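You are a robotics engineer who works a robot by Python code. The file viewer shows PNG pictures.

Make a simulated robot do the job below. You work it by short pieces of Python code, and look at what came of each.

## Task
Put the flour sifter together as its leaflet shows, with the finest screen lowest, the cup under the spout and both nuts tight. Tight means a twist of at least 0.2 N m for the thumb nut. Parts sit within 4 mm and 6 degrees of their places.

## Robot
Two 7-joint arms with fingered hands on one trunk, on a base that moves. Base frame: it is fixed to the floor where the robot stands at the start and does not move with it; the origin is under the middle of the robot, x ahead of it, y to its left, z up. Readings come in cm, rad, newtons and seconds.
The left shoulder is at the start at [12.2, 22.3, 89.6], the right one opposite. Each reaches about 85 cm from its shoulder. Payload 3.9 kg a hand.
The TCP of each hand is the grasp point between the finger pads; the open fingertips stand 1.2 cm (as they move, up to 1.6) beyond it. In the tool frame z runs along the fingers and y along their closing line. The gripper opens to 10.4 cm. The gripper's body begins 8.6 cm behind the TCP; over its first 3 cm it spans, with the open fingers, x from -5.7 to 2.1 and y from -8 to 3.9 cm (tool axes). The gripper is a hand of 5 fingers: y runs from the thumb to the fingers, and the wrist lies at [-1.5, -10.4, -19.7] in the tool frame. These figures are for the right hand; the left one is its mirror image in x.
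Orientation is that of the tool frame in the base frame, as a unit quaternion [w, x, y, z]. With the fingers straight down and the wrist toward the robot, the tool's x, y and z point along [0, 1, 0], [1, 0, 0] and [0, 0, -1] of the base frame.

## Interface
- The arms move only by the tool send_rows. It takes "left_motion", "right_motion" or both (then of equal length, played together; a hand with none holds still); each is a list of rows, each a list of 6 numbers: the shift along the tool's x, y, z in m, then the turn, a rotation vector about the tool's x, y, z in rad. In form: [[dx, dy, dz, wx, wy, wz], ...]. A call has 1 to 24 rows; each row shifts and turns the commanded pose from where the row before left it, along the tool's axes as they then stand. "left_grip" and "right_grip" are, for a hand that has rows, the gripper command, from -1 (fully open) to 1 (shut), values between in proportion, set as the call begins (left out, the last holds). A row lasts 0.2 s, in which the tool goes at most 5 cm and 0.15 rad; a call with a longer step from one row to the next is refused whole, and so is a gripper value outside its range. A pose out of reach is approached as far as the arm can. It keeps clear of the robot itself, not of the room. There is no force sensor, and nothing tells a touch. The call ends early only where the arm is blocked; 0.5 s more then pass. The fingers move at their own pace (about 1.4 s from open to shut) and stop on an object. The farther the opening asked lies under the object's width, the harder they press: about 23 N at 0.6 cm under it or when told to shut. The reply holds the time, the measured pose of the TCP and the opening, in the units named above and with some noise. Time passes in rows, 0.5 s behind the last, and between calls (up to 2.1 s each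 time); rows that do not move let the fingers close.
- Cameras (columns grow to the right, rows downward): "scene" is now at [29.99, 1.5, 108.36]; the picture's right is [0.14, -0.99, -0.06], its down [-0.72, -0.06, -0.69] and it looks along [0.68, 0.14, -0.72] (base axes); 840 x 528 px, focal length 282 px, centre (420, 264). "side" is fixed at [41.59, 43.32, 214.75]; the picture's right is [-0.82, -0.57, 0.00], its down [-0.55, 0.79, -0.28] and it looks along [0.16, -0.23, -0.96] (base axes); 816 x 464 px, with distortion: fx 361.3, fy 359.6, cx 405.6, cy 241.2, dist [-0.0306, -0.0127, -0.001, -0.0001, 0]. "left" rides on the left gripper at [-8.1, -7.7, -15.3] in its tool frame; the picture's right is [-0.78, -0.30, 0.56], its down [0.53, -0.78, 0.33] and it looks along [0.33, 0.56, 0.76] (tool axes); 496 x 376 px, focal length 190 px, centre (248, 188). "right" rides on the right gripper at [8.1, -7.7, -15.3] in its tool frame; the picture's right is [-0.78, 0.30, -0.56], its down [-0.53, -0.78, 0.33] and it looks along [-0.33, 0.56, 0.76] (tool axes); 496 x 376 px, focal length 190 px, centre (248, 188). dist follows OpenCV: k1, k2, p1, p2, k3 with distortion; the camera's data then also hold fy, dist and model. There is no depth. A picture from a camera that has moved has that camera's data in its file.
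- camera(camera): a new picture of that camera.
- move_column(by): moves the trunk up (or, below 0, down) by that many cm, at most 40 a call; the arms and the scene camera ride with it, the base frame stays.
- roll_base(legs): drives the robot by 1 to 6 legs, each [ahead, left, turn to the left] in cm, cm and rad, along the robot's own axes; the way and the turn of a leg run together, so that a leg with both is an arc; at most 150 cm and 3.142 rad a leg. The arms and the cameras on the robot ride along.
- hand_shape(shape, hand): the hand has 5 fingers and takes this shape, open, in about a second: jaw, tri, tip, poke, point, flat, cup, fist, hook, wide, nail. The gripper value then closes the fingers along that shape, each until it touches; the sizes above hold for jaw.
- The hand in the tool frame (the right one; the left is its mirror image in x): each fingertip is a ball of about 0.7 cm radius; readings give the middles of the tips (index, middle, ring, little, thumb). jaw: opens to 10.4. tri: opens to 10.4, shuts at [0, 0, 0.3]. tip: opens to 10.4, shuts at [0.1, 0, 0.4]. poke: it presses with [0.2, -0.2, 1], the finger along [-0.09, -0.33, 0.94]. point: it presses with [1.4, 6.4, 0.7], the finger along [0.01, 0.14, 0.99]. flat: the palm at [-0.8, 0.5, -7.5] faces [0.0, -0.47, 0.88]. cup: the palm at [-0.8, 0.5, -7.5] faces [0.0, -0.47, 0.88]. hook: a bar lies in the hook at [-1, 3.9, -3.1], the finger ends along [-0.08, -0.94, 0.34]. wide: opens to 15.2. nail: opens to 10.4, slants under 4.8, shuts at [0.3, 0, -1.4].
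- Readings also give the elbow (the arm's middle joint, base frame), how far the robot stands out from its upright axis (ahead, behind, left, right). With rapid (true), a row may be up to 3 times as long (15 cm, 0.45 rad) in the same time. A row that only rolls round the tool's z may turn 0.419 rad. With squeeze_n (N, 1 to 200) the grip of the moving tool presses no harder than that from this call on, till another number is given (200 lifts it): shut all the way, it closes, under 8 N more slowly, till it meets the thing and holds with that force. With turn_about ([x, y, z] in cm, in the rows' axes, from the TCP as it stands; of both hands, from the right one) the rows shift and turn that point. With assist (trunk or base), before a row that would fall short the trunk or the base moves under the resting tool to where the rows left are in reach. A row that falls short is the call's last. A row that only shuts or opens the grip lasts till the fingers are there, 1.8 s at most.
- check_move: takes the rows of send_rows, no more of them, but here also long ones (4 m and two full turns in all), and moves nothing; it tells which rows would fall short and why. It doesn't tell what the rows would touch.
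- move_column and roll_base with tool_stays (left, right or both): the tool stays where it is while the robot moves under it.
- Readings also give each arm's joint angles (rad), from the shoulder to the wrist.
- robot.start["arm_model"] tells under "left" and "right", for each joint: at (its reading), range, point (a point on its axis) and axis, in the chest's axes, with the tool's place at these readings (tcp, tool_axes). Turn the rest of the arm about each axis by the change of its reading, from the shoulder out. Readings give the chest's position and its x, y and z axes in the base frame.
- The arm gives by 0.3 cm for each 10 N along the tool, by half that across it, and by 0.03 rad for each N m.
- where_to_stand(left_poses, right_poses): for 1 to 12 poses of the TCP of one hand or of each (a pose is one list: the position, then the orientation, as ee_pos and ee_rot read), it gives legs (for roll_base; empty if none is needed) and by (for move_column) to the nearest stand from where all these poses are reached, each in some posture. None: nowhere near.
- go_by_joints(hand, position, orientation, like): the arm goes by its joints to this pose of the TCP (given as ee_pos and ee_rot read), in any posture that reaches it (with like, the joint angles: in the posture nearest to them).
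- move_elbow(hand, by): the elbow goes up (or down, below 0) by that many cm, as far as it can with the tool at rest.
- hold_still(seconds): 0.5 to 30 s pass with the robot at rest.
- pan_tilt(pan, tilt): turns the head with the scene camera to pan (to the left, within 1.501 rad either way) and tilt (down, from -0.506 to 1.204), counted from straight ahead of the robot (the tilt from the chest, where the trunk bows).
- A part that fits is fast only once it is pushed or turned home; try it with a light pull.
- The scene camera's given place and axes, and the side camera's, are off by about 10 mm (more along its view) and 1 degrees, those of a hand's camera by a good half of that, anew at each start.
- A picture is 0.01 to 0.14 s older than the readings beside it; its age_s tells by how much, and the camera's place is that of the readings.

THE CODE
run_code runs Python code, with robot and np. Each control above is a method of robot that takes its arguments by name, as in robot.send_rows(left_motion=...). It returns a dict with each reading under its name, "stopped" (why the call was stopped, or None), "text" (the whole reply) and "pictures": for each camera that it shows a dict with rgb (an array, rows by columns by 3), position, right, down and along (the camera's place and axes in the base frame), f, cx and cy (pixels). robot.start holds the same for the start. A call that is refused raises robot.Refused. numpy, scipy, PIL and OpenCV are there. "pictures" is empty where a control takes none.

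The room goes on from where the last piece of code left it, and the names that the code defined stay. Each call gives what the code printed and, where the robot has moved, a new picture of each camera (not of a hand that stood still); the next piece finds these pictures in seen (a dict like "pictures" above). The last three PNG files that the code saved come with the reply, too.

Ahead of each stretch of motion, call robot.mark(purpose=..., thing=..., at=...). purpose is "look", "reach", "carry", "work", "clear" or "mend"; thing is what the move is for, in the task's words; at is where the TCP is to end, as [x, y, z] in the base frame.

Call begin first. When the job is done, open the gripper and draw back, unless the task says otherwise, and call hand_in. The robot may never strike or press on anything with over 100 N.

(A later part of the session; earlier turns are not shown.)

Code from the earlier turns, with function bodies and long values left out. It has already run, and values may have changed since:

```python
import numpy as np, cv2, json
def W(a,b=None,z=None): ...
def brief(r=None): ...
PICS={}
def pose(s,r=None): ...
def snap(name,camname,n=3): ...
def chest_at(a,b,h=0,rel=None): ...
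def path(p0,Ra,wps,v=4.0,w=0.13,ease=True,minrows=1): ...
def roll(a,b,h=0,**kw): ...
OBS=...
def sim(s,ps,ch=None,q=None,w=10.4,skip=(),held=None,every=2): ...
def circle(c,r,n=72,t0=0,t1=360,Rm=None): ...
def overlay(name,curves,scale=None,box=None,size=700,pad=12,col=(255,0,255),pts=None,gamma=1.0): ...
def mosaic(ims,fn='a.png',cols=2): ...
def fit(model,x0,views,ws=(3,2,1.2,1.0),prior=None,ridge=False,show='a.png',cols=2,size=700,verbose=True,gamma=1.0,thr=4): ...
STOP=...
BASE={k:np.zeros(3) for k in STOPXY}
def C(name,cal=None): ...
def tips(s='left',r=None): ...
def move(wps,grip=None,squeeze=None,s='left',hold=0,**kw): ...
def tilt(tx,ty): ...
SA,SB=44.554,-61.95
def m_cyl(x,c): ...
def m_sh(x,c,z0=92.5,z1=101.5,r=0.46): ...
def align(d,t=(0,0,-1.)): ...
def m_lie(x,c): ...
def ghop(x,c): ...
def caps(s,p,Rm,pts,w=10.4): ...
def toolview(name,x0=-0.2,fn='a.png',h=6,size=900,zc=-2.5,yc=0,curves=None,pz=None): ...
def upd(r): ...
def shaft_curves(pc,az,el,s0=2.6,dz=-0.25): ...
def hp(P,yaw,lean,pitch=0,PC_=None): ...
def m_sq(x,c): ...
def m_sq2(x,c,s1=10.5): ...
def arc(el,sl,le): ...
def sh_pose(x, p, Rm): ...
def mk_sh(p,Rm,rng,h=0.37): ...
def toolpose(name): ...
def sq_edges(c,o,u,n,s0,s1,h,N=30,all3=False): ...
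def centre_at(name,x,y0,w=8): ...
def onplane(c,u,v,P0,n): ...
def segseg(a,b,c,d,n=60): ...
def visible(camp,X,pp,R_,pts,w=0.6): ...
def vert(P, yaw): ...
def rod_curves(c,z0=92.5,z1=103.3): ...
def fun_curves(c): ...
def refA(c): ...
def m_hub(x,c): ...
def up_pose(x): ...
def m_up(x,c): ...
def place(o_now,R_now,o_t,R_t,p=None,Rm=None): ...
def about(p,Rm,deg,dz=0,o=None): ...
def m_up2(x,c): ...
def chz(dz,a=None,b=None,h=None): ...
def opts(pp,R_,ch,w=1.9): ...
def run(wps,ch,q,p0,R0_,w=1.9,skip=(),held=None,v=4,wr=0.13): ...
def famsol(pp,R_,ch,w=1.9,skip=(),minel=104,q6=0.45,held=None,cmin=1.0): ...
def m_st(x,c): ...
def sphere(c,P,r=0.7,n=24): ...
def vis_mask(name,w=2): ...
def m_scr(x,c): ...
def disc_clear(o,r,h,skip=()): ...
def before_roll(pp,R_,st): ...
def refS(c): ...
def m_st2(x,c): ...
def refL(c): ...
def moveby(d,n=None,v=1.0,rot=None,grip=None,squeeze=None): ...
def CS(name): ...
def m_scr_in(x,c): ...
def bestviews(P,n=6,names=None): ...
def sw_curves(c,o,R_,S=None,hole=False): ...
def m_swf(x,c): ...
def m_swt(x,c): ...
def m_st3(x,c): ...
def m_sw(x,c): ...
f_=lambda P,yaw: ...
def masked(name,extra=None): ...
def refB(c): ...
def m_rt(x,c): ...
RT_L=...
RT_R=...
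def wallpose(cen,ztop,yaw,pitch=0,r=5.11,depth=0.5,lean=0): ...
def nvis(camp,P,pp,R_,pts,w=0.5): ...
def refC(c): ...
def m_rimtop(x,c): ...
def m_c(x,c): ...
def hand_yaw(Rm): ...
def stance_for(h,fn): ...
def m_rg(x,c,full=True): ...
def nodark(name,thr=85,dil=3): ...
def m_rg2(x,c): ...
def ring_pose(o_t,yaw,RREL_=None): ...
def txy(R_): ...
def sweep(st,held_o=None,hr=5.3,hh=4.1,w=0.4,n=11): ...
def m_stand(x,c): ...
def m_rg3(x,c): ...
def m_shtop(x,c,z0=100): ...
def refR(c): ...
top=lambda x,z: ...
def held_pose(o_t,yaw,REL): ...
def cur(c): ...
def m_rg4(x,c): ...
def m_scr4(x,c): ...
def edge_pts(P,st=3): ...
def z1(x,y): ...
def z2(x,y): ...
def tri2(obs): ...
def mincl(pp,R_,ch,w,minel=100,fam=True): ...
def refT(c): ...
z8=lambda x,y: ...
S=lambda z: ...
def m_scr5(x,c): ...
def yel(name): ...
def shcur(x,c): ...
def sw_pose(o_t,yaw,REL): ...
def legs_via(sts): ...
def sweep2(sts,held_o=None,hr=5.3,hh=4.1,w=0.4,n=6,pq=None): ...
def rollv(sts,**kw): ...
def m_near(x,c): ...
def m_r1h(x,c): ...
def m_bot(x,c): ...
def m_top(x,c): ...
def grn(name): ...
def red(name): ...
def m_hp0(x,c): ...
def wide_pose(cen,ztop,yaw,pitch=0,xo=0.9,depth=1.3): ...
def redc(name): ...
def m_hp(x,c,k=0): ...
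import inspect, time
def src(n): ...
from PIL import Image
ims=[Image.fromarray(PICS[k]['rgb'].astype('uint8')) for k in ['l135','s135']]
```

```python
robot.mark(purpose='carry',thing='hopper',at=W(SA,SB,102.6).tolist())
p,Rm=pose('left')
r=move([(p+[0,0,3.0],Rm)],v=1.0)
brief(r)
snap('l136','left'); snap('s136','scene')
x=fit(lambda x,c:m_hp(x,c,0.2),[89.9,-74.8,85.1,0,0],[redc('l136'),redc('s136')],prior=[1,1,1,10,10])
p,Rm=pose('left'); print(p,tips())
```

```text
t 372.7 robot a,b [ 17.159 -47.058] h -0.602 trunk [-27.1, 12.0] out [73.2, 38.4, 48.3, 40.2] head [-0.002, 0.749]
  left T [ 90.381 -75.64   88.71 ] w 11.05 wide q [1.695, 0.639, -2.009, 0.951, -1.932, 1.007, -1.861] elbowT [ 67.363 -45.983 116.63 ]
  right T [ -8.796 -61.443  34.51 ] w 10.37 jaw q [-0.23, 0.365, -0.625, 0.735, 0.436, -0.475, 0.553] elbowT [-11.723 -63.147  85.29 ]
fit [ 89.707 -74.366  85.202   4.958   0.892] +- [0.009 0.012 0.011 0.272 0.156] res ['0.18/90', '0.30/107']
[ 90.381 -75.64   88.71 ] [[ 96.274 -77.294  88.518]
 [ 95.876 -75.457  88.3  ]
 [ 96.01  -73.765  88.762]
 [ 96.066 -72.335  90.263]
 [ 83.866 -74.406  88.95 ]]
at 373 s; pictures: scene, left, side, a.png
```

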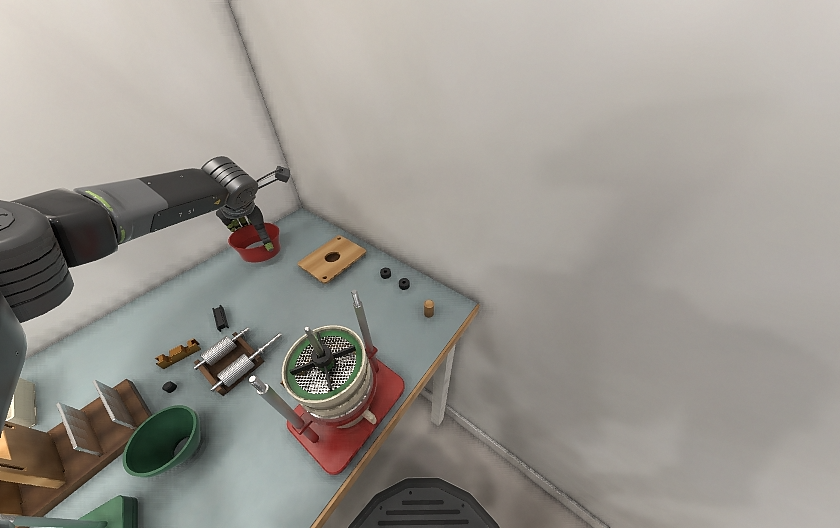

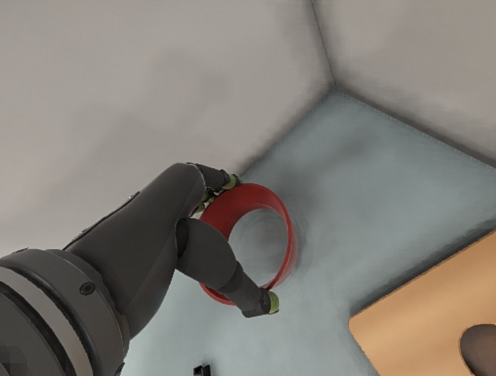

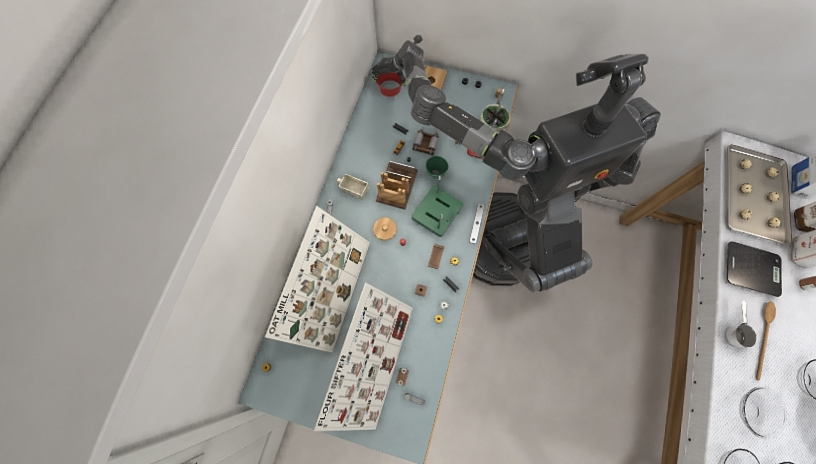

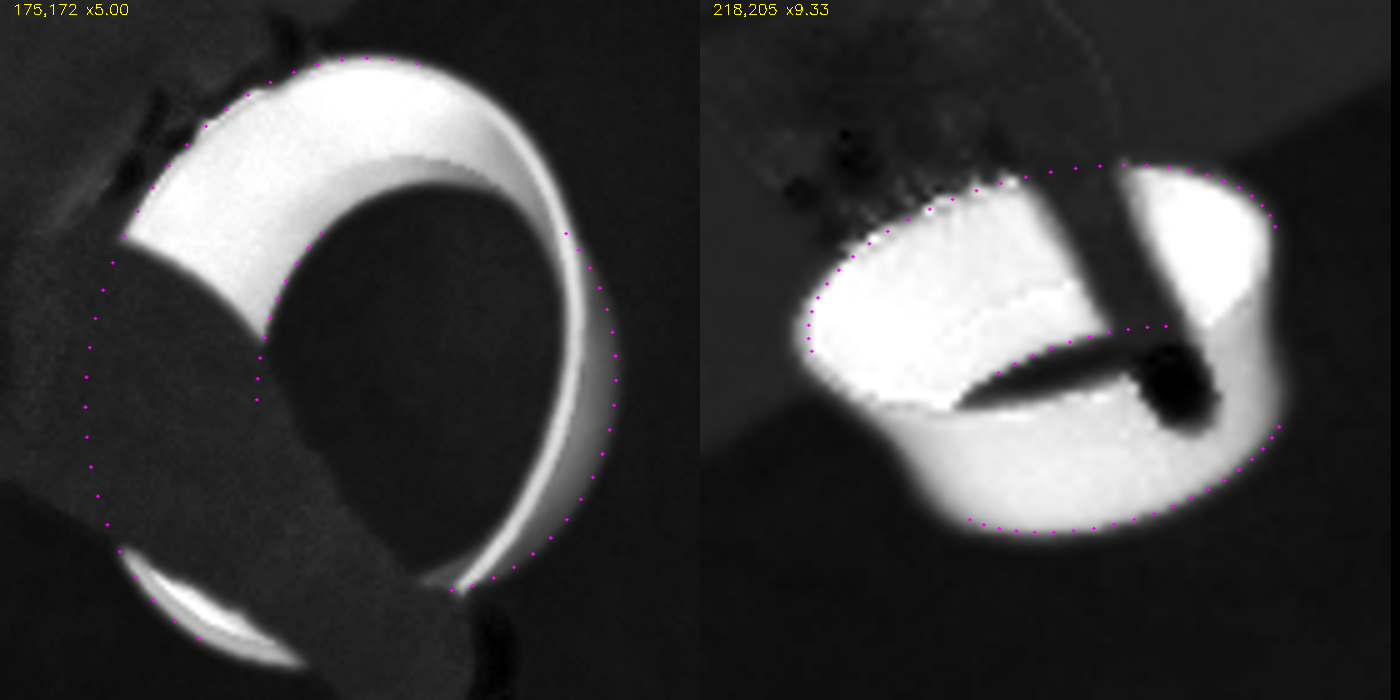

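```python
p,Rm=pose('left')
HREL=(Rm.T@(x[:3]-p),Rm.T@tilt(x[3],x[4])); print(HREL)
for st in [(17.15,-47.05,-0.923),(14.5,-38.8,-0.66),(10,-37,-0.66),(13,-42,-0.8),(12,-45,-0.923)]:
    ch=chest_at(*st)
    for yaw in (0,-8,-15,-25):
        out=[]
        for z in (109.3,98.82):
            pp,R_=held_pose([SA,SB,z],yaw,HREL)
            out.append(mincl(pp,R_,ch,11.0,100))
        print(st,yaw,out)
```

```text
(array([ 1.135, -0.889,  3.509]), array([[ 0.173,  0.981, -0.081],
       [ 0.985, -0.171,  0.032],
       [ 0.017, -0.085, -0.996]]))
(17.15, -47.05, -0.923) 0 [(3.68, 0.23, [2.6, 0.45, -1.8, 2.29, -1.17, 1.76, -0.58], [57.0, -41.0, 140.0], '6.3 thumb-shaft'), None]
(17.15, -47.05, -0.923) -8 [(3.55, 0.18, [2.56, 0.5, -1.74, 2.33, -1.24, 1.76, -0.68], [58.0, -41.0, 139.0], '6.3 thumb-shaft'), None]
(17.15, -47.05, -0.923) -15 [(3.45, 0.15, [2.42, 0.56, -1.59, 2.36, -1.32, 1.84, -0.75], [61.0, -42.0, 136.0], '6.3 thumb-shaft'), None]
(17.15, -47.05, -0.923) -25 [(3.32, 0.11, [2.29, 0.61, -1.44, 2.41, -1.4, 1.88, -0.9], [63.0, -42.0, 133.0], '6.3 thumb-shaft'), None]
(14.5, -38.8, -0.66) 0 [(4.27, 0.42, [2.49, 0.12, -1.87, 1.84, -1.35, 1.58, -0.91], [48.0, -34.0, 140.0], '6.3 thumb-shaft'), (2.99, 0.46, [2.29, 0.06, -1.95, 1.97, -1.55, 1.52, -0.68], [51.0, -38.0, 135.0], '1.6 palmI-shaft')]
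(14.5, -38.8, -0.66) -8 [(4.37, 0.46, [2.46, 0.17, -1.83, 1.9, -1.42, 1.55, -1.0], [50.0, -33.0, 139.0], '6.3 thumb-shaft'), (3.08, 0.49, [2.32, 0.09, -1.97, 2.02, -1.6, 1.43, -0.77], [51.0, -37.0, 136.0], '1.6 palmI-shaft')]
(14.5, -38.8, -0.66) -15 [(4.43, 0.48, [2.49, 0.2, -1.85, 1.94, -1.44, 1.46, -1.1], [50.0, -32.0, 140.0], '6.3 thumb-shaft'), (2.96, 0.45, [2.41, 0.09, -2.05, 2.06, -1.61, 1.27, -0.84], [49.0, -36.0, 138.0], '1.6 palmI-shaft')]
(14.5, -38.8, -0.66) -25 [(4.5, 0.53, [2.39, 0.28, -1.76, 1.99, -1.55, 1.46, -1.23], [53.0, -31.0, 137.0], '6.3 thumb-shaft'), (2.8, 0.4, [2.02, 0.27, -1.71, 2.11, -1.89, 1.6, -1.05], [58.0, -35.0, 128.0], '1.6 palmI-shaft')]
(10, -37, -0.66) 0 [(4.44, 0.48, [2.47, 0.13, -1.96, 1.74, -1.39, 1.53, -1.03], [45.0, -32.0, 139.0], '6.3 thumb-shaft'), (3.09, 0.5, [2.28, 0.1, -2.03, 1.87, -1.59, 1.45, -0.8], [47.0, -36.0, 135.0], '1.6 palmI-shaft')]
(10, -37, -0.66) -8 [(4.5, 0.52, [2.44, 0.19, -1.92, 1.8, -1.47, 1.49, -1.12], [46.0, -31.0, 139.0], '6.3 thumb-shaft'), (3.1, 0.56, [2.24, 0.16, -1.99, 1.92, -1.68, 1.43, -0.9], [49.0, -34.0, 134.0], '1.6 palmI-shaft')]
(10, -37, -0.66) -15 [(4.5, 0.54, [2.4, 0.24, -1.87, 1.84, -1.53, 1.46, -1.21], [48.0, -30.0, 138.0], '6.3 thumb-shaft'), (3.1, 0.56, [2.2, 0.21, -1.95, 1.96, -1.76, 1.42, -0.99], [50.0, -33.0, 133.0], '1.6 palmI-shaft')]
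(10, -37, -0.66) -25 [(4.5, 0.6, [2.37, 0.31, -1.84, 1.88, -1.58, 1.39, -1.35], [49.0, -29.0, 137.0], '6.3 thumb-shaft'), (3.1, 0.51, [2.1, 0.31, -1.84, 2.01, -1.88, 1.43, -1.16], [53.0, -32.0, 129.0], '1.6 palmI-shaft')]
(13, -42, -0.8) 0 [(4.12, 0.37, [2.59, 0.32, -1.97, 2.05, -1.31, 1.58, -0.84], [50.0, -35.0, 141.0], '6.3 thumb-shaft'), (2.61, 0.34, [2.5, 0.19, -2.16, 2.18, -1.46, 1.36, -0.59], [49.0, -40.0, 140.0], '1.6 palmI-shaft')]
(13, -42, -0.8) -8 [(4.21, 0.4, [2.56, 0.37, -1.93, 2.09, -1.38, 1.56, -0.93], [51.0, -34.0, 140.0], '6.3 thumb-shaft'), (2.46, 0.29, [2.59, 0.17, -2.24, 2.23, -1.5, 1.2, -0.67], [47.0, -39.0, 142.0], '1.6 palmI-shaft')]
(13, -42, -0.8) -15 [(4.15, 0.38, [2.52, 0.43, -1.88, 2.13, -1.44, 1.55, -1.02], [53.0, -33.0, 139.0], '6.3 thumb-shaft'), (2.34, 0.25, [2.62, 0.19, -2.27, 2.27, -1.56, 1.12, -0.74], [47.0, -38.0, 142.0], '1.6 palmI-shaft')]
(13, -42, -0.8) -25 [(4.02, 0.34, [2.41, 0.52, -1.76, 2.17, -1.54, 1.57, -1.17], [56.0, -33.0, 136.0], '6.3 thumb-shaft'), (2.2, 0.2, [1.9, 0.52, -1.59, 2.31, -1.93, 1.8, -1.02], [61.0, -38.0, 123.0], '1.6 palmI-shaft')]
(12, -45, -0.923) 0 [(3.88, 0.29, [2.63, 0.52, -1.97, 2.22, -1.3, 1.69, -0.76], [53.0, -37.0, 140.0], '6.3 thumb-shaft'), (2.04, 0.15, [2.64, 0.3, -2.3, 2.37, -1.44, 1.3, -0.51], [49.0, -42.0, 142.0], '1.6 palmI-shaft')]
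(12, -45, -0.923) -8 [(3.75, 0.25, [2.68, 0.56, -2.01, 2.26, -1.33, 1.6, -0.88], [53.0, -35.0, 140.0], '6.3 thumb-shaft'), (1.91, 0.1, [2.05, 0.61, -1.72, 2.41, -1.72, 1.89, -0.62], [60.0, -43.0, 127.0], '1.6 palmI-shaft')]
(12, -45, -0.923) -15 [(3.65, 0.22, [2.73, 0.59, -2.04, 2.3, -1.36, 1.51, -0.99], [53.0, -34.0, 140.0], '6.3 thumb-shaft'), None]
(12, -45, -0.923) -25 [(3.54, 0.18, [2.32, 0.74, -1.6, 2.33, -1.53, 1.79, -1.12], [59.0, -36.0, 132.0], '6.3 thumb-shaft'), None]
at 373 s; pictures: none, as the robot has not moved
```

```python
STH=(10,-37,-0.66)
ph,Rh=held_pose([SA+3,SB,110.0],-8,HREL)
pb,Rb=before_roll(ph,Rh,STH); print(pb,hand_yaw(Rb))
p,Rm=pose('left')
Rmid=held_pose([0,0,0],-14,HREL)[1]
wps=[(p+[-3,0,12],Rmid),(pb+[12,0,-1],Rb),(pb,Rb)]
ps=path(p,Rm,wps,v=3.0,w=0.08)
qe=sim('left',ps,w=11,skip=('hopper',))
for pp,R_ in ps[::2]: print(pp.round(0),disc_clear(pp+R_@HREL[0],5.9,4.92,skip=('hopper',)))
sweep2([STH],held_o=HREL[0]+np.array([0,0,-4.92]),hr=5.9,hh=4.92,w=11,pq=(pb,Rb,qe))
print([k for k in (OBS.keys() if isinstance(OBS,dict) else [o[0] for o in OBS])])
```

```text
[ 47.317 -81.995 113.615] -23.06879001194071
0 [ 90. -76.  91.] [ 1.72  0.65 -2.    0.97 -1.93  1.02 -1.88]  el [ 67. -46. 117.] 4.6 little-wallB
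2 [ 89. -76.  97.] [ 1.84  0.72 -1.98  1.11 -1.92  1.09 -1.89]  el [ 68. -43. 120.] 5.7 little-wallB
4 [ 87. -76. 101.] [ 1.93  0.77 -1.96  1.22 -1.91  1.14 -1.88]  el [ 68. -41. 122.] 7.6 little-wallB
6 [ 84. -76. 104.] [ 2.    0.76 -1.95  1.32 -1.9   1.22 -1.85]  el [ 68. -41. 124.] 10.9 little-wallB
8 [ 79. -78. 107.] [ 2.06  0.73 -1.93  1.43 -1.88  1.31 -1.78]  el [ 67. -41. 126.] 10.1 cam-wallR
10 [ 73. -80. 110.] [ 2.11  0.66 -1.9   1.52 -1.85  1.4  -1.68]  el [ 66. -43. 128.] 8.6 cam-wallR
12 [ 66. -81. 111.] [ 2.15  0.58 -1.86  1.59 -1.81  1.47 -1.58]  el [ 64. -45. 129.] 7.5 cam-wallR
14 [ 60. -82. 112.] [ 2.18  0.5  -1.82  1.66 -1.76  1.53 -1.48]  el [ 63. -47. 131.] 7.0 cam-wallR
16 [ 55. -82. 113.] [ 2.22  0.41 -1.79  1.72 -1.71  1.6  -1.36]  el [ 61. -49. 132.] 7.1 cam-wallR
18 [ 49. -82. 114.] [ 2.24  0.3  -1.74  1.75 -1.65  1.65 -1.23]  el [ 58. -51. 134.] 7.1 cam-wallR
19 [ 47. -82. 114.] [ 2.25  0.28 -1.73  1.75 -1.64  1.67 -1.2 ]  el [ 58. -52. 134.] 7.1 cam-wallR
[ 90. -76.  91.] (np.float64(16.098062996321378), 'rollers')
[ 89. -76.  97.] (np.float64(16.915634552008658), 'rollers')
[ 87. -76. 101.] (np.float64(18.237114255058785), 'rollers')
[ 84. -76. 104.] (np.float64(19.47637565326229), 'rollers')
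[ 79. -78. 107.] (np.float64(21.340392017061895), 'rollers')
[ 73. -80. 110.] (np.float64(22.233809759703206), 'ring1')
[ 66. -81. 111.] (np.float64(17.64564389897127), 'rodR')
[ 60. -82. 112.] (np.float64(13.131164534249114), 'rodR')
[ 55. -82. 113.] (np.float64(9.344130151031221), 'rodR')
[ 49. -82. 114.] (np.float64(6.8898601669970905), 'rodR')
(16,-45,-0.87) leg 51 tcp [ 48. -78. 114.] 8.7 thumb-rodR  held 3.6 rodR
(15,-43,-0.82) leg 54 tcp [ 48. -74. 114.] 6.6 thumb-rodR  held 2.9 rodR
(13,-41,-0.77) leg 56 tcp [ 48. -71. 114.] 5.7 thumb-rodR  held 2.9 rodR
(12,-39,-0.71) leg 59 tcp [ 48. -67. 114.] 6.1 thumb-shaft  held 2.3 shaft
(10,-37,-0.66) leg 61 tcp [ 48. -63. 114.] 5.3 thumb-shaft  held 2.3 shaft
['rodL', 'rodR', 'sring', 'grodR', 'grodL', 'gbase', 'rack', 'ghopper', 'rollers', 'tray', 'hopper', 'funnel', 'leafA', 'leafB', 'shaft', 'ring1', 'rack2', 'leafBs', 'wdisc', 'leafAs', 'leafBl', 'crankO', 'knob', 'handle']
at 373 s; pictures: none, as the robot has not moved
```

```python
ph,Rh=held_pose([SA+8,SB,110.3],-8,HREL)
pb,Rb=before_roll(ph,Rh,STH); print(pb,hand_yaw(Rb))
wps=[(p+[-3,0,12],Rmid),(pb+[12,1.5,-2],Rb),(pb,Rb)]
r=move(wps,v=3.0,w=0.08); brief(r)
snap('l137','left'); snap('s137','scene')
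p,Rm=pose('left'); o=p+Rm@HREL[0]
x=fit(lambda x,c:m_hp(x,c,0.2),[*o,0,0],[redc('l137'),redc('s137')],prior=[1,1,1,10,10]); print(o)
```

```text
[ 52.145 -83.295 113.915] -23.06879001194071
t 377.6 robot a,b [ 17.15  -47.054] h -0.602 trunk [-27.1, 12.0] out [56.8, 38.5, 37.8, 40.5] head [-0.002, 0.749]
  left T [ 52.076 -83.243 113.89 ] w 10.99 wide q [2.253, 0.34, -1.792, 1.684, -1.663, 1.599, -1.326] elbowT [ 59.182 -50.397 133.19 ]
  right T [ -8.83  -61.453  34.48 ] w 10.37 jaw q [-0.237, 0.372, -0.623, 0.754, 0.429, -0.482, 0.562] elbowT [-12.314 -62.992  85.26 ]
fit [ 51.775 -82.118 110.127  -0.83    0.757] +- [0.01  0.01  0.009 0.173 0.134] res ['0.34/73', '0.25/110']
[ 51.696 -82.166 110.273]
at 378 s; pictures: scene, left, side, a.png
```

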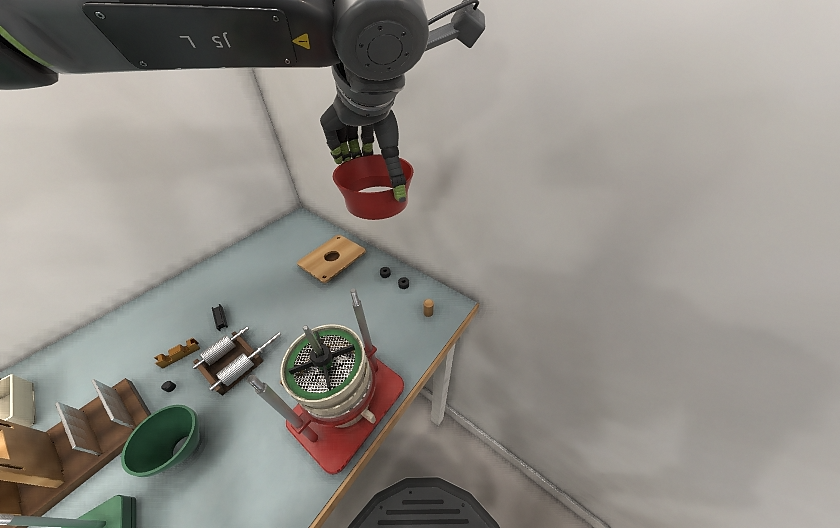

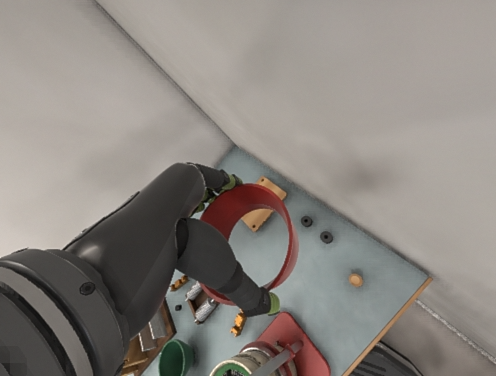

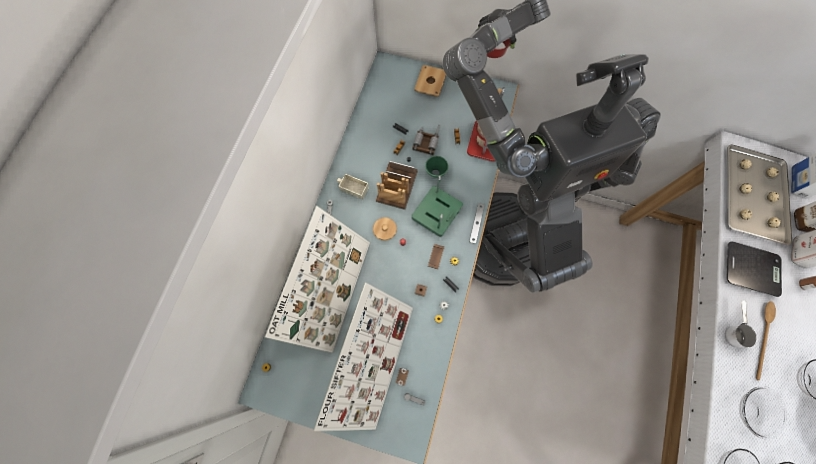

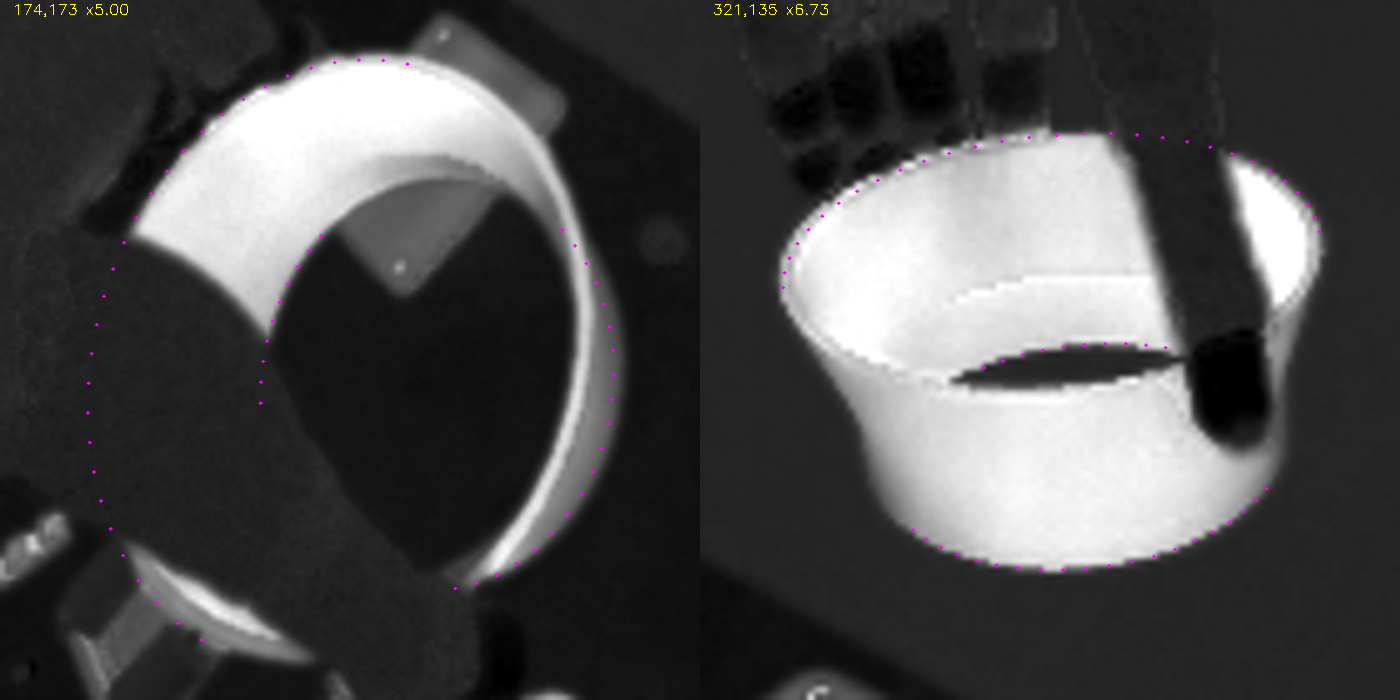

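```python
r=roll(*STH); brief(r)
p,Rm=pose('left'); print(p+Rm@HREL[0])
ph,Rh=held_pose([44.48,-61.85,109.3],-8,HREL)
r=move([(ph,Rh)],v=2.5); brief(r)
snap('l138','left'); snap('s138','scene')
p,Rm=pose('left'); o=p+Rm@HREL[0]
x=fit(lambda x,c:m_hp(x,c,0.2),[*o,0,0],[redc('l138'),redc('s138')],prior=[1,1,1,10,10]); print(o)
```

```text
t 379.4 robot a,b [  9.79  -36.767] h -0.344 trunk [-27.0, 12.2] out [56.7, 38.5, 37.8, 40.5] head [-0.002, 0.749]
  left T [ 52.981 -63.026 114.03 ] w 10.93 wide q [2.253, 0.34, -1.791, 1.684, -1.663, 1.6, -1.326] elbowT [ 51.665 -29.393 133.71 ]
  right T [-11.357 -57.388  34.52 ] w 10.37 jaw q [-0.237, 0.372, -0.623, 0.754, 0.429, -0.482, 0.562] elbowT [-14.672 -59.658  85.06 ]
[ 52.345 -62.094 110.408]
t 380.8 robot a,b [  9.79  -36.767] h -0.344 trunk [-27.0, 12.2] out [50.5, 38.5, 34.0, 40.5] head [-0.002, 0.749]
  left T [ 44.977 -62.63  112.75 ] w 10.93 wide q [2.281, 0.244, -1.735, 1.815, -1.59, 1.67, -1.112] elbowT [ 49.513 -31.712 134.88 ]
  right T [-11.325 -57.42   34.5  ] w 10.37 jaw q [-0.237, 0.37, -0.623, 0.754, 0.429, -0.482, 0.562] elbowT [-14.672 -59.658  85.06 ]
fit [ 44.594 -61.455 109.157   1.115   0.079] +- [0.013 0.012 0.013 0.2   0.144] res ['0.62/74', '0.23/112']
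[ 44.326 -61.674 109.138]
at 381 s; pictures: scene, right, left, side, a.png
```

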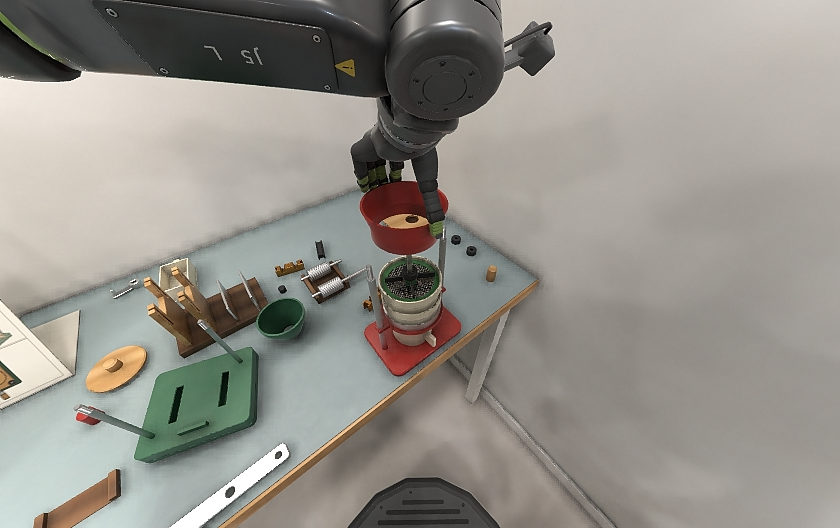

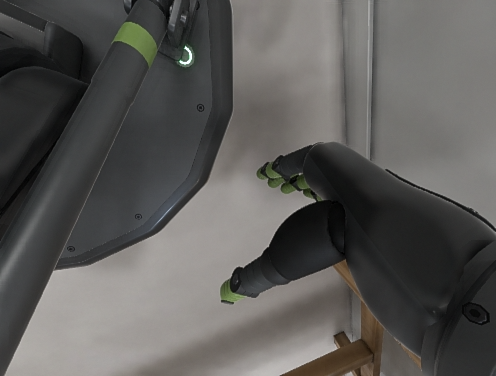

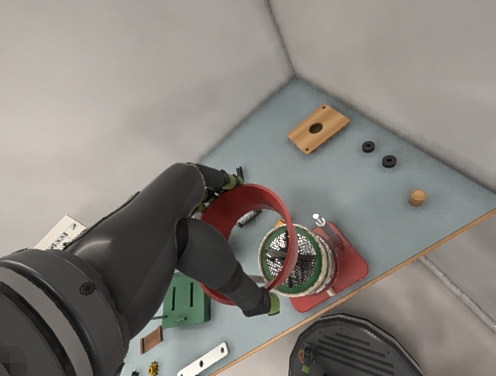

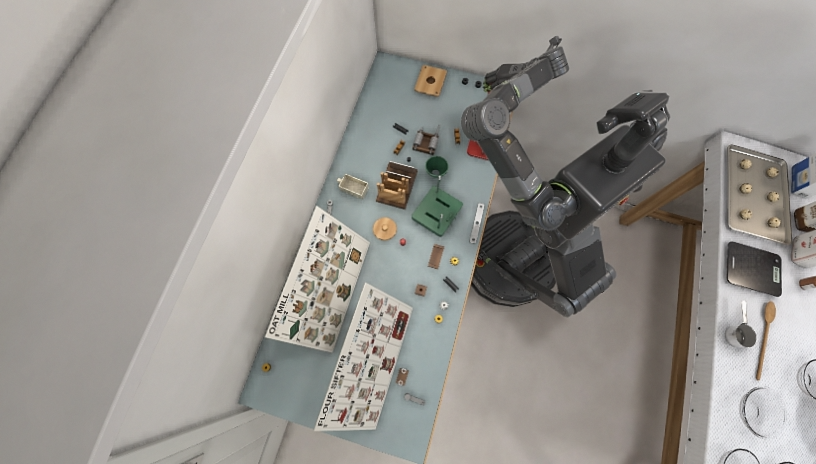

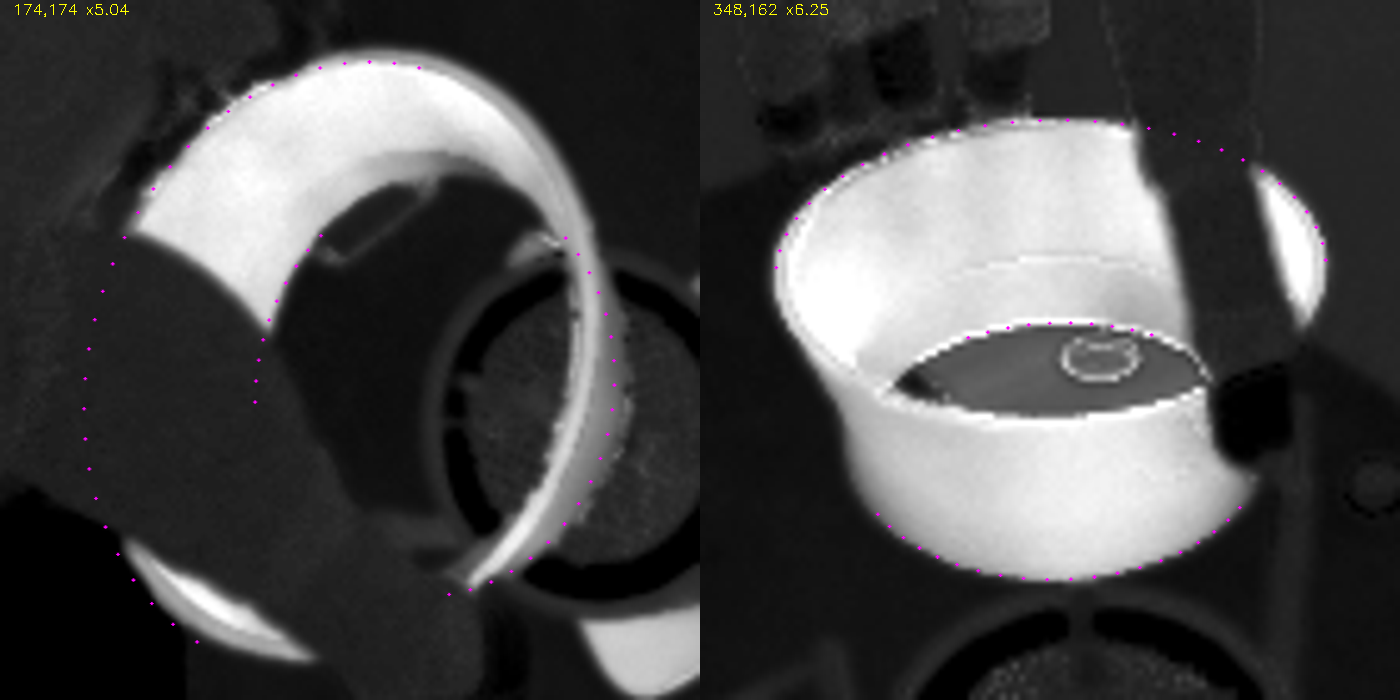

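```python
print(STOP.get('s138'),STOP.get('s135'),STOP.get('l138'), {k:v for k,v in BASE.items()})
cs=CS('s138')
xr=fit(m_rg3,[44.38,-61.73,99.65,0,0],[cs],prior=[1,1,0.02,0.3,0.3],show=None)
xh=fit(lambda x,c:m_hp(x,c,0.2),[44.5,-61.6,109.15,0,0],[redc('s138')],prior=[1,1,0.1,10,10],show=None)
xl=fit(lambda x,c:m_hp(x,c,0.2),[44.5,-61.6,109.15,0,0],[redc('l138')],prior=[1,1,0.1,10,10],show=None)
cur=lambda c:rod_curves(c)+[circle(RT_L[:3],0.38,12),circle(RT_R[:3],0.38,12)]+m_rg3(xr,c)
im1=overlay(cs,[k[::2] for k in cur(cs)],box=(340,170,480,350),size=900)
cl=C('l138'); im2=overlay(cl,[k[::2] for k in cur(cl)],box=(190,170,380,320),size=900)
mosaic([im1,im2],'a.png',2)
```

```text
None None None {'A': array([0., 0., 0.]), 'B': array([0., 0., 0.]), 'C': array([0., 0., 0.]), 'D': array([0., 0., 0.])}
fit [ 44.298 -61.663  99.635   0.192   0.871] +- [0.016 0.013 0.019 0.192 0.174] res ['0.20/137']
fit [ 44.433 -61.325 109.299   1.418   0.541] +- [0.029 0.02  0.025 0.202 0.17 ] res ['0.11/112']
fit [ 44.575 -61.833 109.294  -1.645  -2.438] +- [0.018 0.015 0.024 0.698 0.484] res ['0.36/75']
at 381 s; pictures: a.png
```

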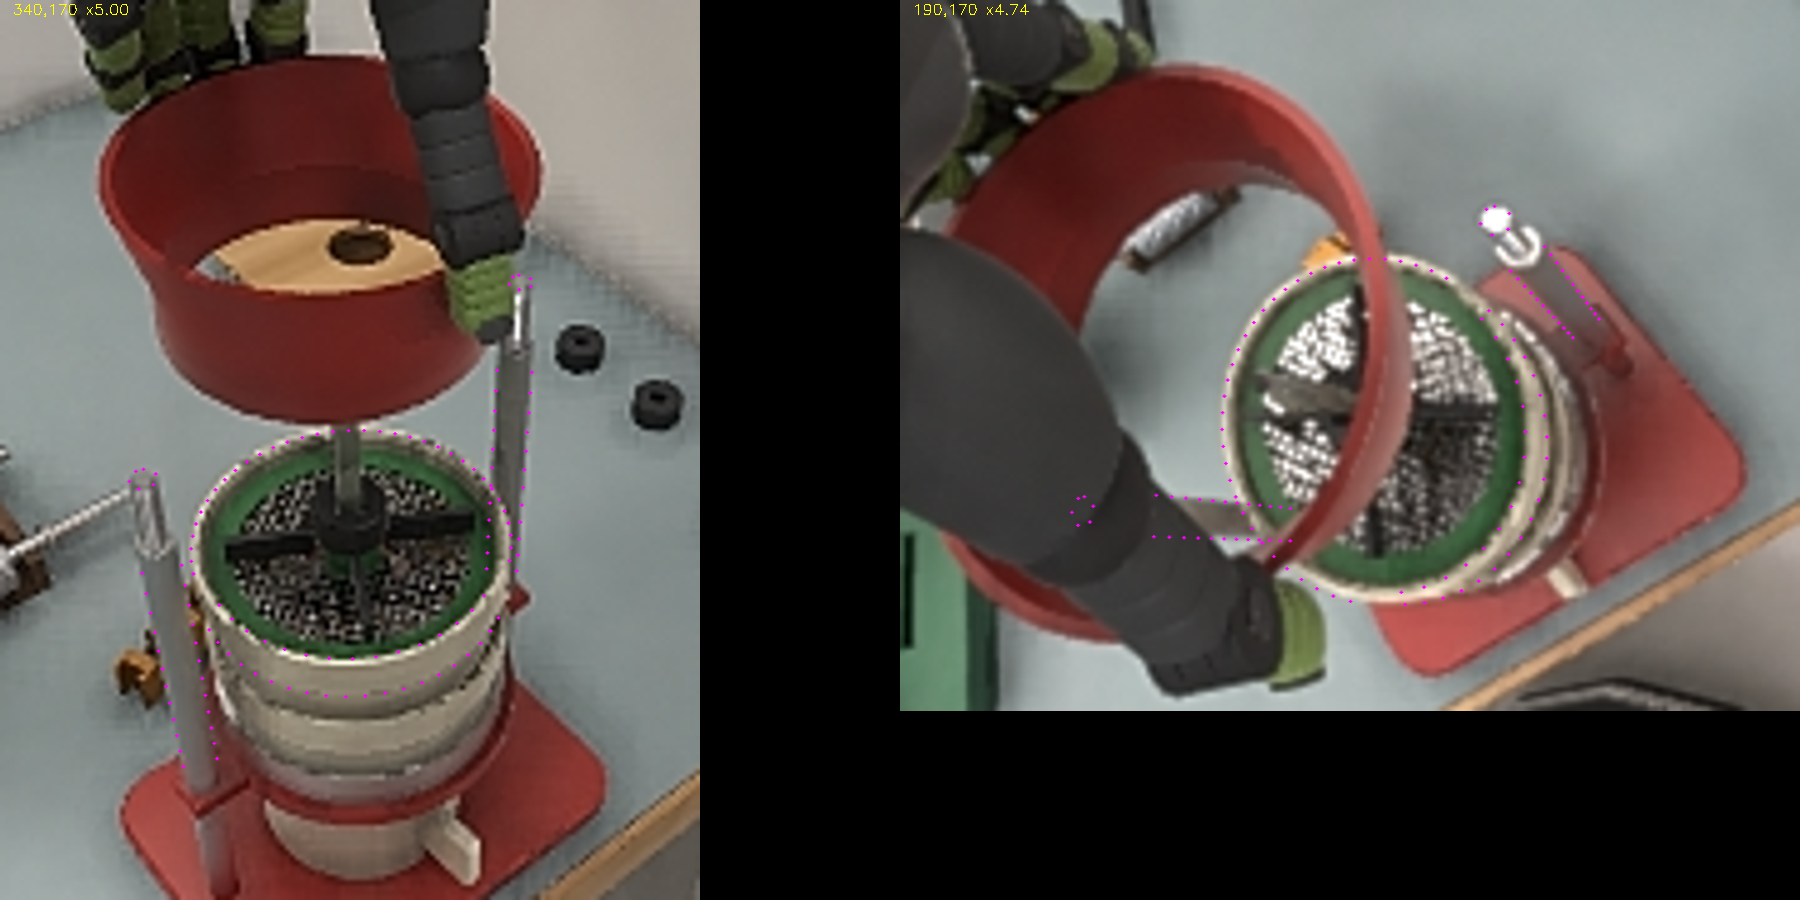

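```python
p,Rm=pose('left')
o_now=np.array([44.55,-61.55,109.2])
pp,R_=place(o_now,tilt(0.5,0),[44.45,-61.8,101.7],np.eye(3),p,Rm)
pm=pp.copy(); pm[2]=p[2]-1.5
r=move([(pm,R_),(pp,R_)],v=1.5); brief(r)
snap('l139','left'); snap('s139','scene')
cs=CS('s139')
xh=fit(lambda x,c:m_hp(x,c,0.2),[44.45,-61.8,101.7,0,0],[redc('s139')],prior=[1,1,0.1,10,10],show=None)
xl=fit(lambda x,c:m_hp(x,c,0.2),[44.45,-61.8,101.7,0,0],[redc('l139')],prior=[1,1,0.1,10,10],show=None)
xb=fit(lambda x,c:m_hp(x,c,0.2),[44.45,-61.8,101.7,0,0],[redc('l139'),redc('s139')],prior=[1,1,1,10,10],show=None)
cur=lambda c:rod_curves(c)+m_near(xr,c)+m_hp(xb,c,0.2)
im1=overlay(cs,[k[::2] for k in cur(cs)],box=(350,210,470,340),size=900)
cl=C('l139'); im2=overlay(cl,[k[::2] for k in cur(cl)],box=(190,170,350,320),size=900)
mosaic([im1,im2],'a.png',2)
```

```text
t 382.5 robot a,b [  9.79  -36.767] h -0.344 trunk [-27.0, 12.2] out [50.6, 38.5, 33.7, 40.5] head [-0.002, 0.749]
  left T [ 45.002 -63.155 105.25 ] w 10.93 wide q [2.166, 0.223, -1.82, 1.908, -1.716, 1.597, -0.965] elbowT [ 50.957 -33.551 131.44 ]
  right T [-11.325 -57.42   34.51 ] w 10.37 jaw q [-0.237, 0.372, -0.623, 0.754, 0.429, -0.482, 0.562] elbowT [-14.672 -59.658  85.06 ]
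fit [ 44.05  -61.61  101.926  -0.042  -0.384] +- [0.034 0.024 0.037 0.294 0.264] res ['0.18/105']
fit [ 44.264 -62.078 101.711   1.797  -1.244] +- [0.011 0.016 0.017 0.443 0.292] res ['0.14/90']
fit [ 44.422 -61.913 101.628   1.046   1.255] +- [0.01  0.009 0.011 0.199 0.163] res ['0.21/60', '0.21/101']
at 382 s; pictures: scene, left, side, a.png
```

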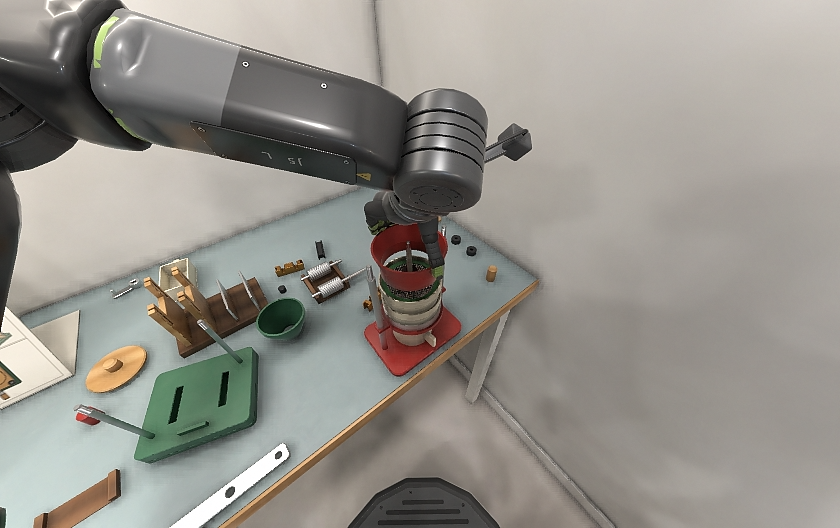

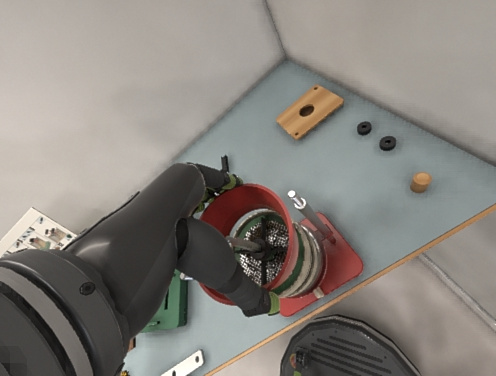

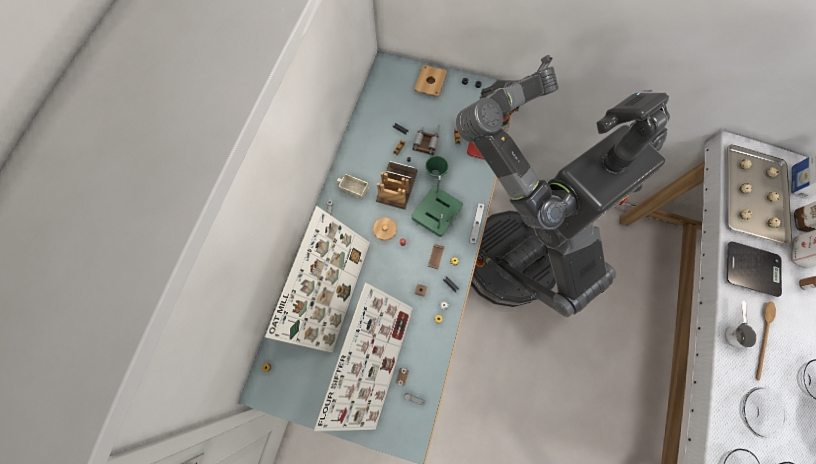

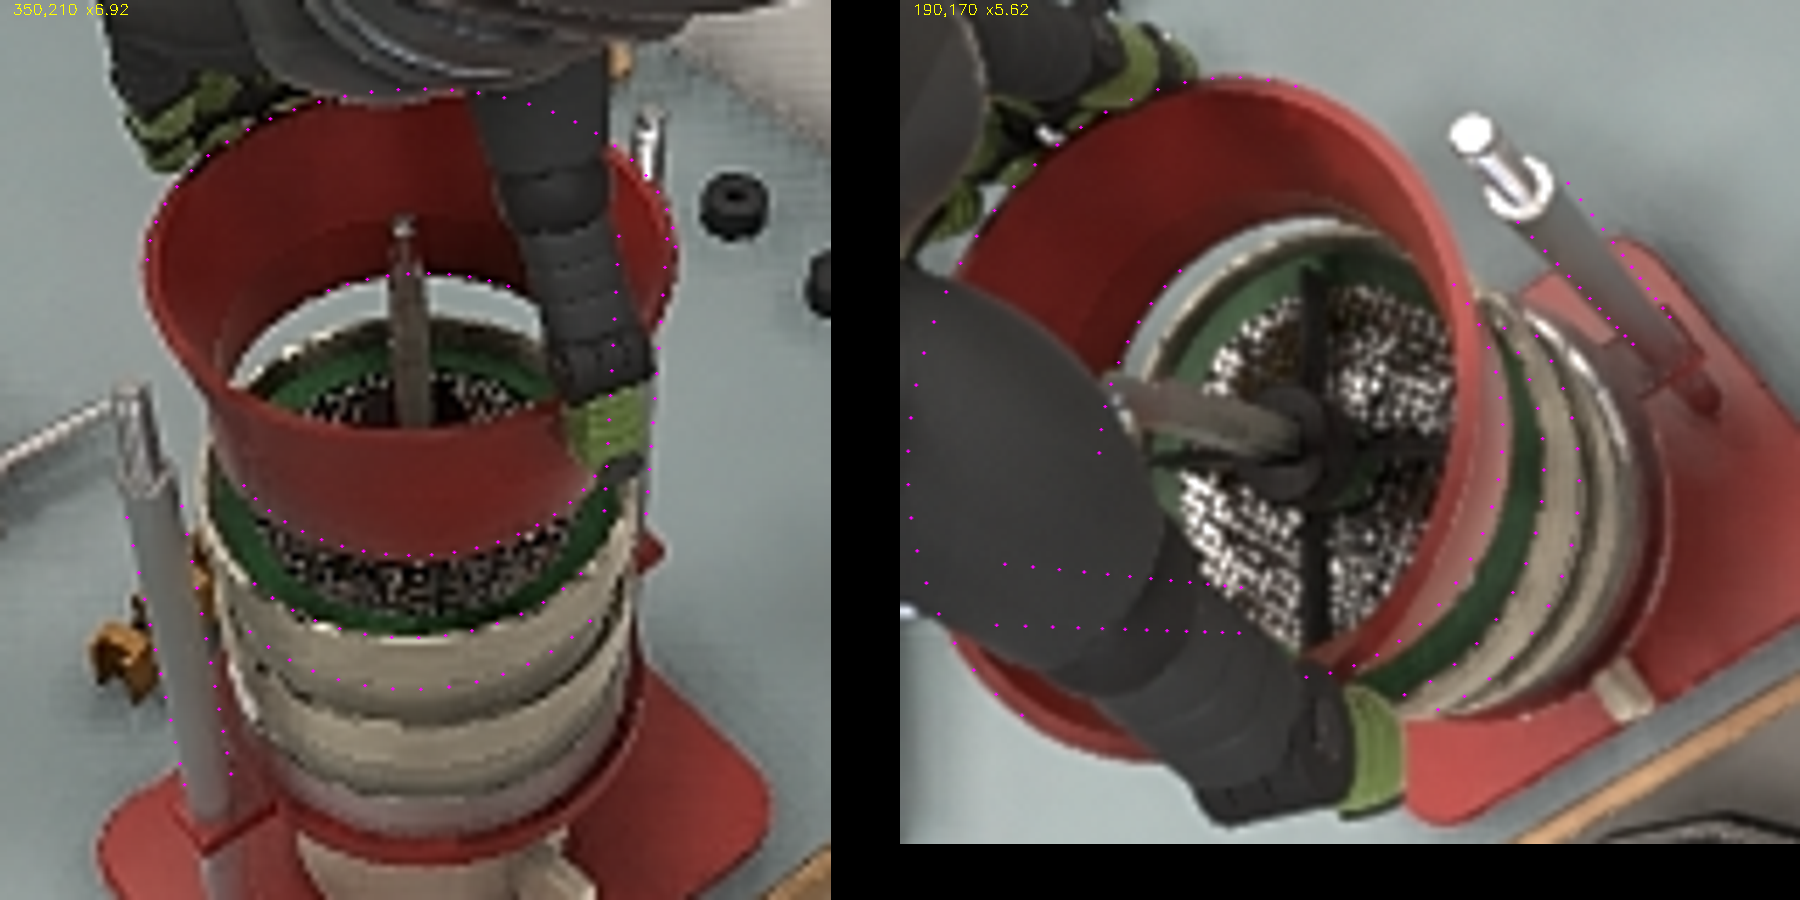

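```python
p,Rm=pose('left')
pp,R_=place([44.38,-61.9,101.65],tilt(0.8,0.5),[44.38,-61.75,100.0],np.eye(3),p,Rm)
r=move([(pp,R_)],v=0.8); brief(r)
snap('l140','left'); snap('s140','scene')
cs=CS('s140'); cl=C('l140')
xb=fit(lambda x,c:m_hp(x,c,0.2),[44.38,-61.75,100.0,0,0],[redc('l140'),redc('s140')],prior=[1,1,1,10,10],show=None)
cur=lambda c:m_near(xr,c)+m_hp(xb,c,0.2)
im1=overlay(cs,[k[::2] for k in cur(cs)],box=(355,220,465,330),size=900)
im2=overlay(cl,[k[::2] for k in cur(cl)],box=(190,170,340,320),size=900)
mosaic([im1,im2],'a.png',2)
```

```text
t 383.6 robot a,b [  9.79  -36.767] h -0.344 trunk [-27.0, 12.2] out [50.5, 38.4, 33.9, 40.4] head [-0.002, 0.749]
  left T [ 45.116 -62.94  103.75 ] w 10.93 wide q [2.152, 0.222, -1.855, 1.944, -1.758, 1.569, -0.909] elbowT [ 50.954 -34.035 131.08 ]
  right T [-11.313 -57.413  34.51 ] w 10.37 jaw q [-0.234, 0.367, -0.625, 0.742, 0.435, -0.476, 0.555] elbowT [-14.103 -59.784  85.12 ]
fit [ 44.394 -61.761  99.945   0.466  -1.962] +- [0.012 0.012 0.018 0.246 0.202] res ['0.27/62', '0.28/94']
at 384 s; pictures: scene, left, side, a.png
```

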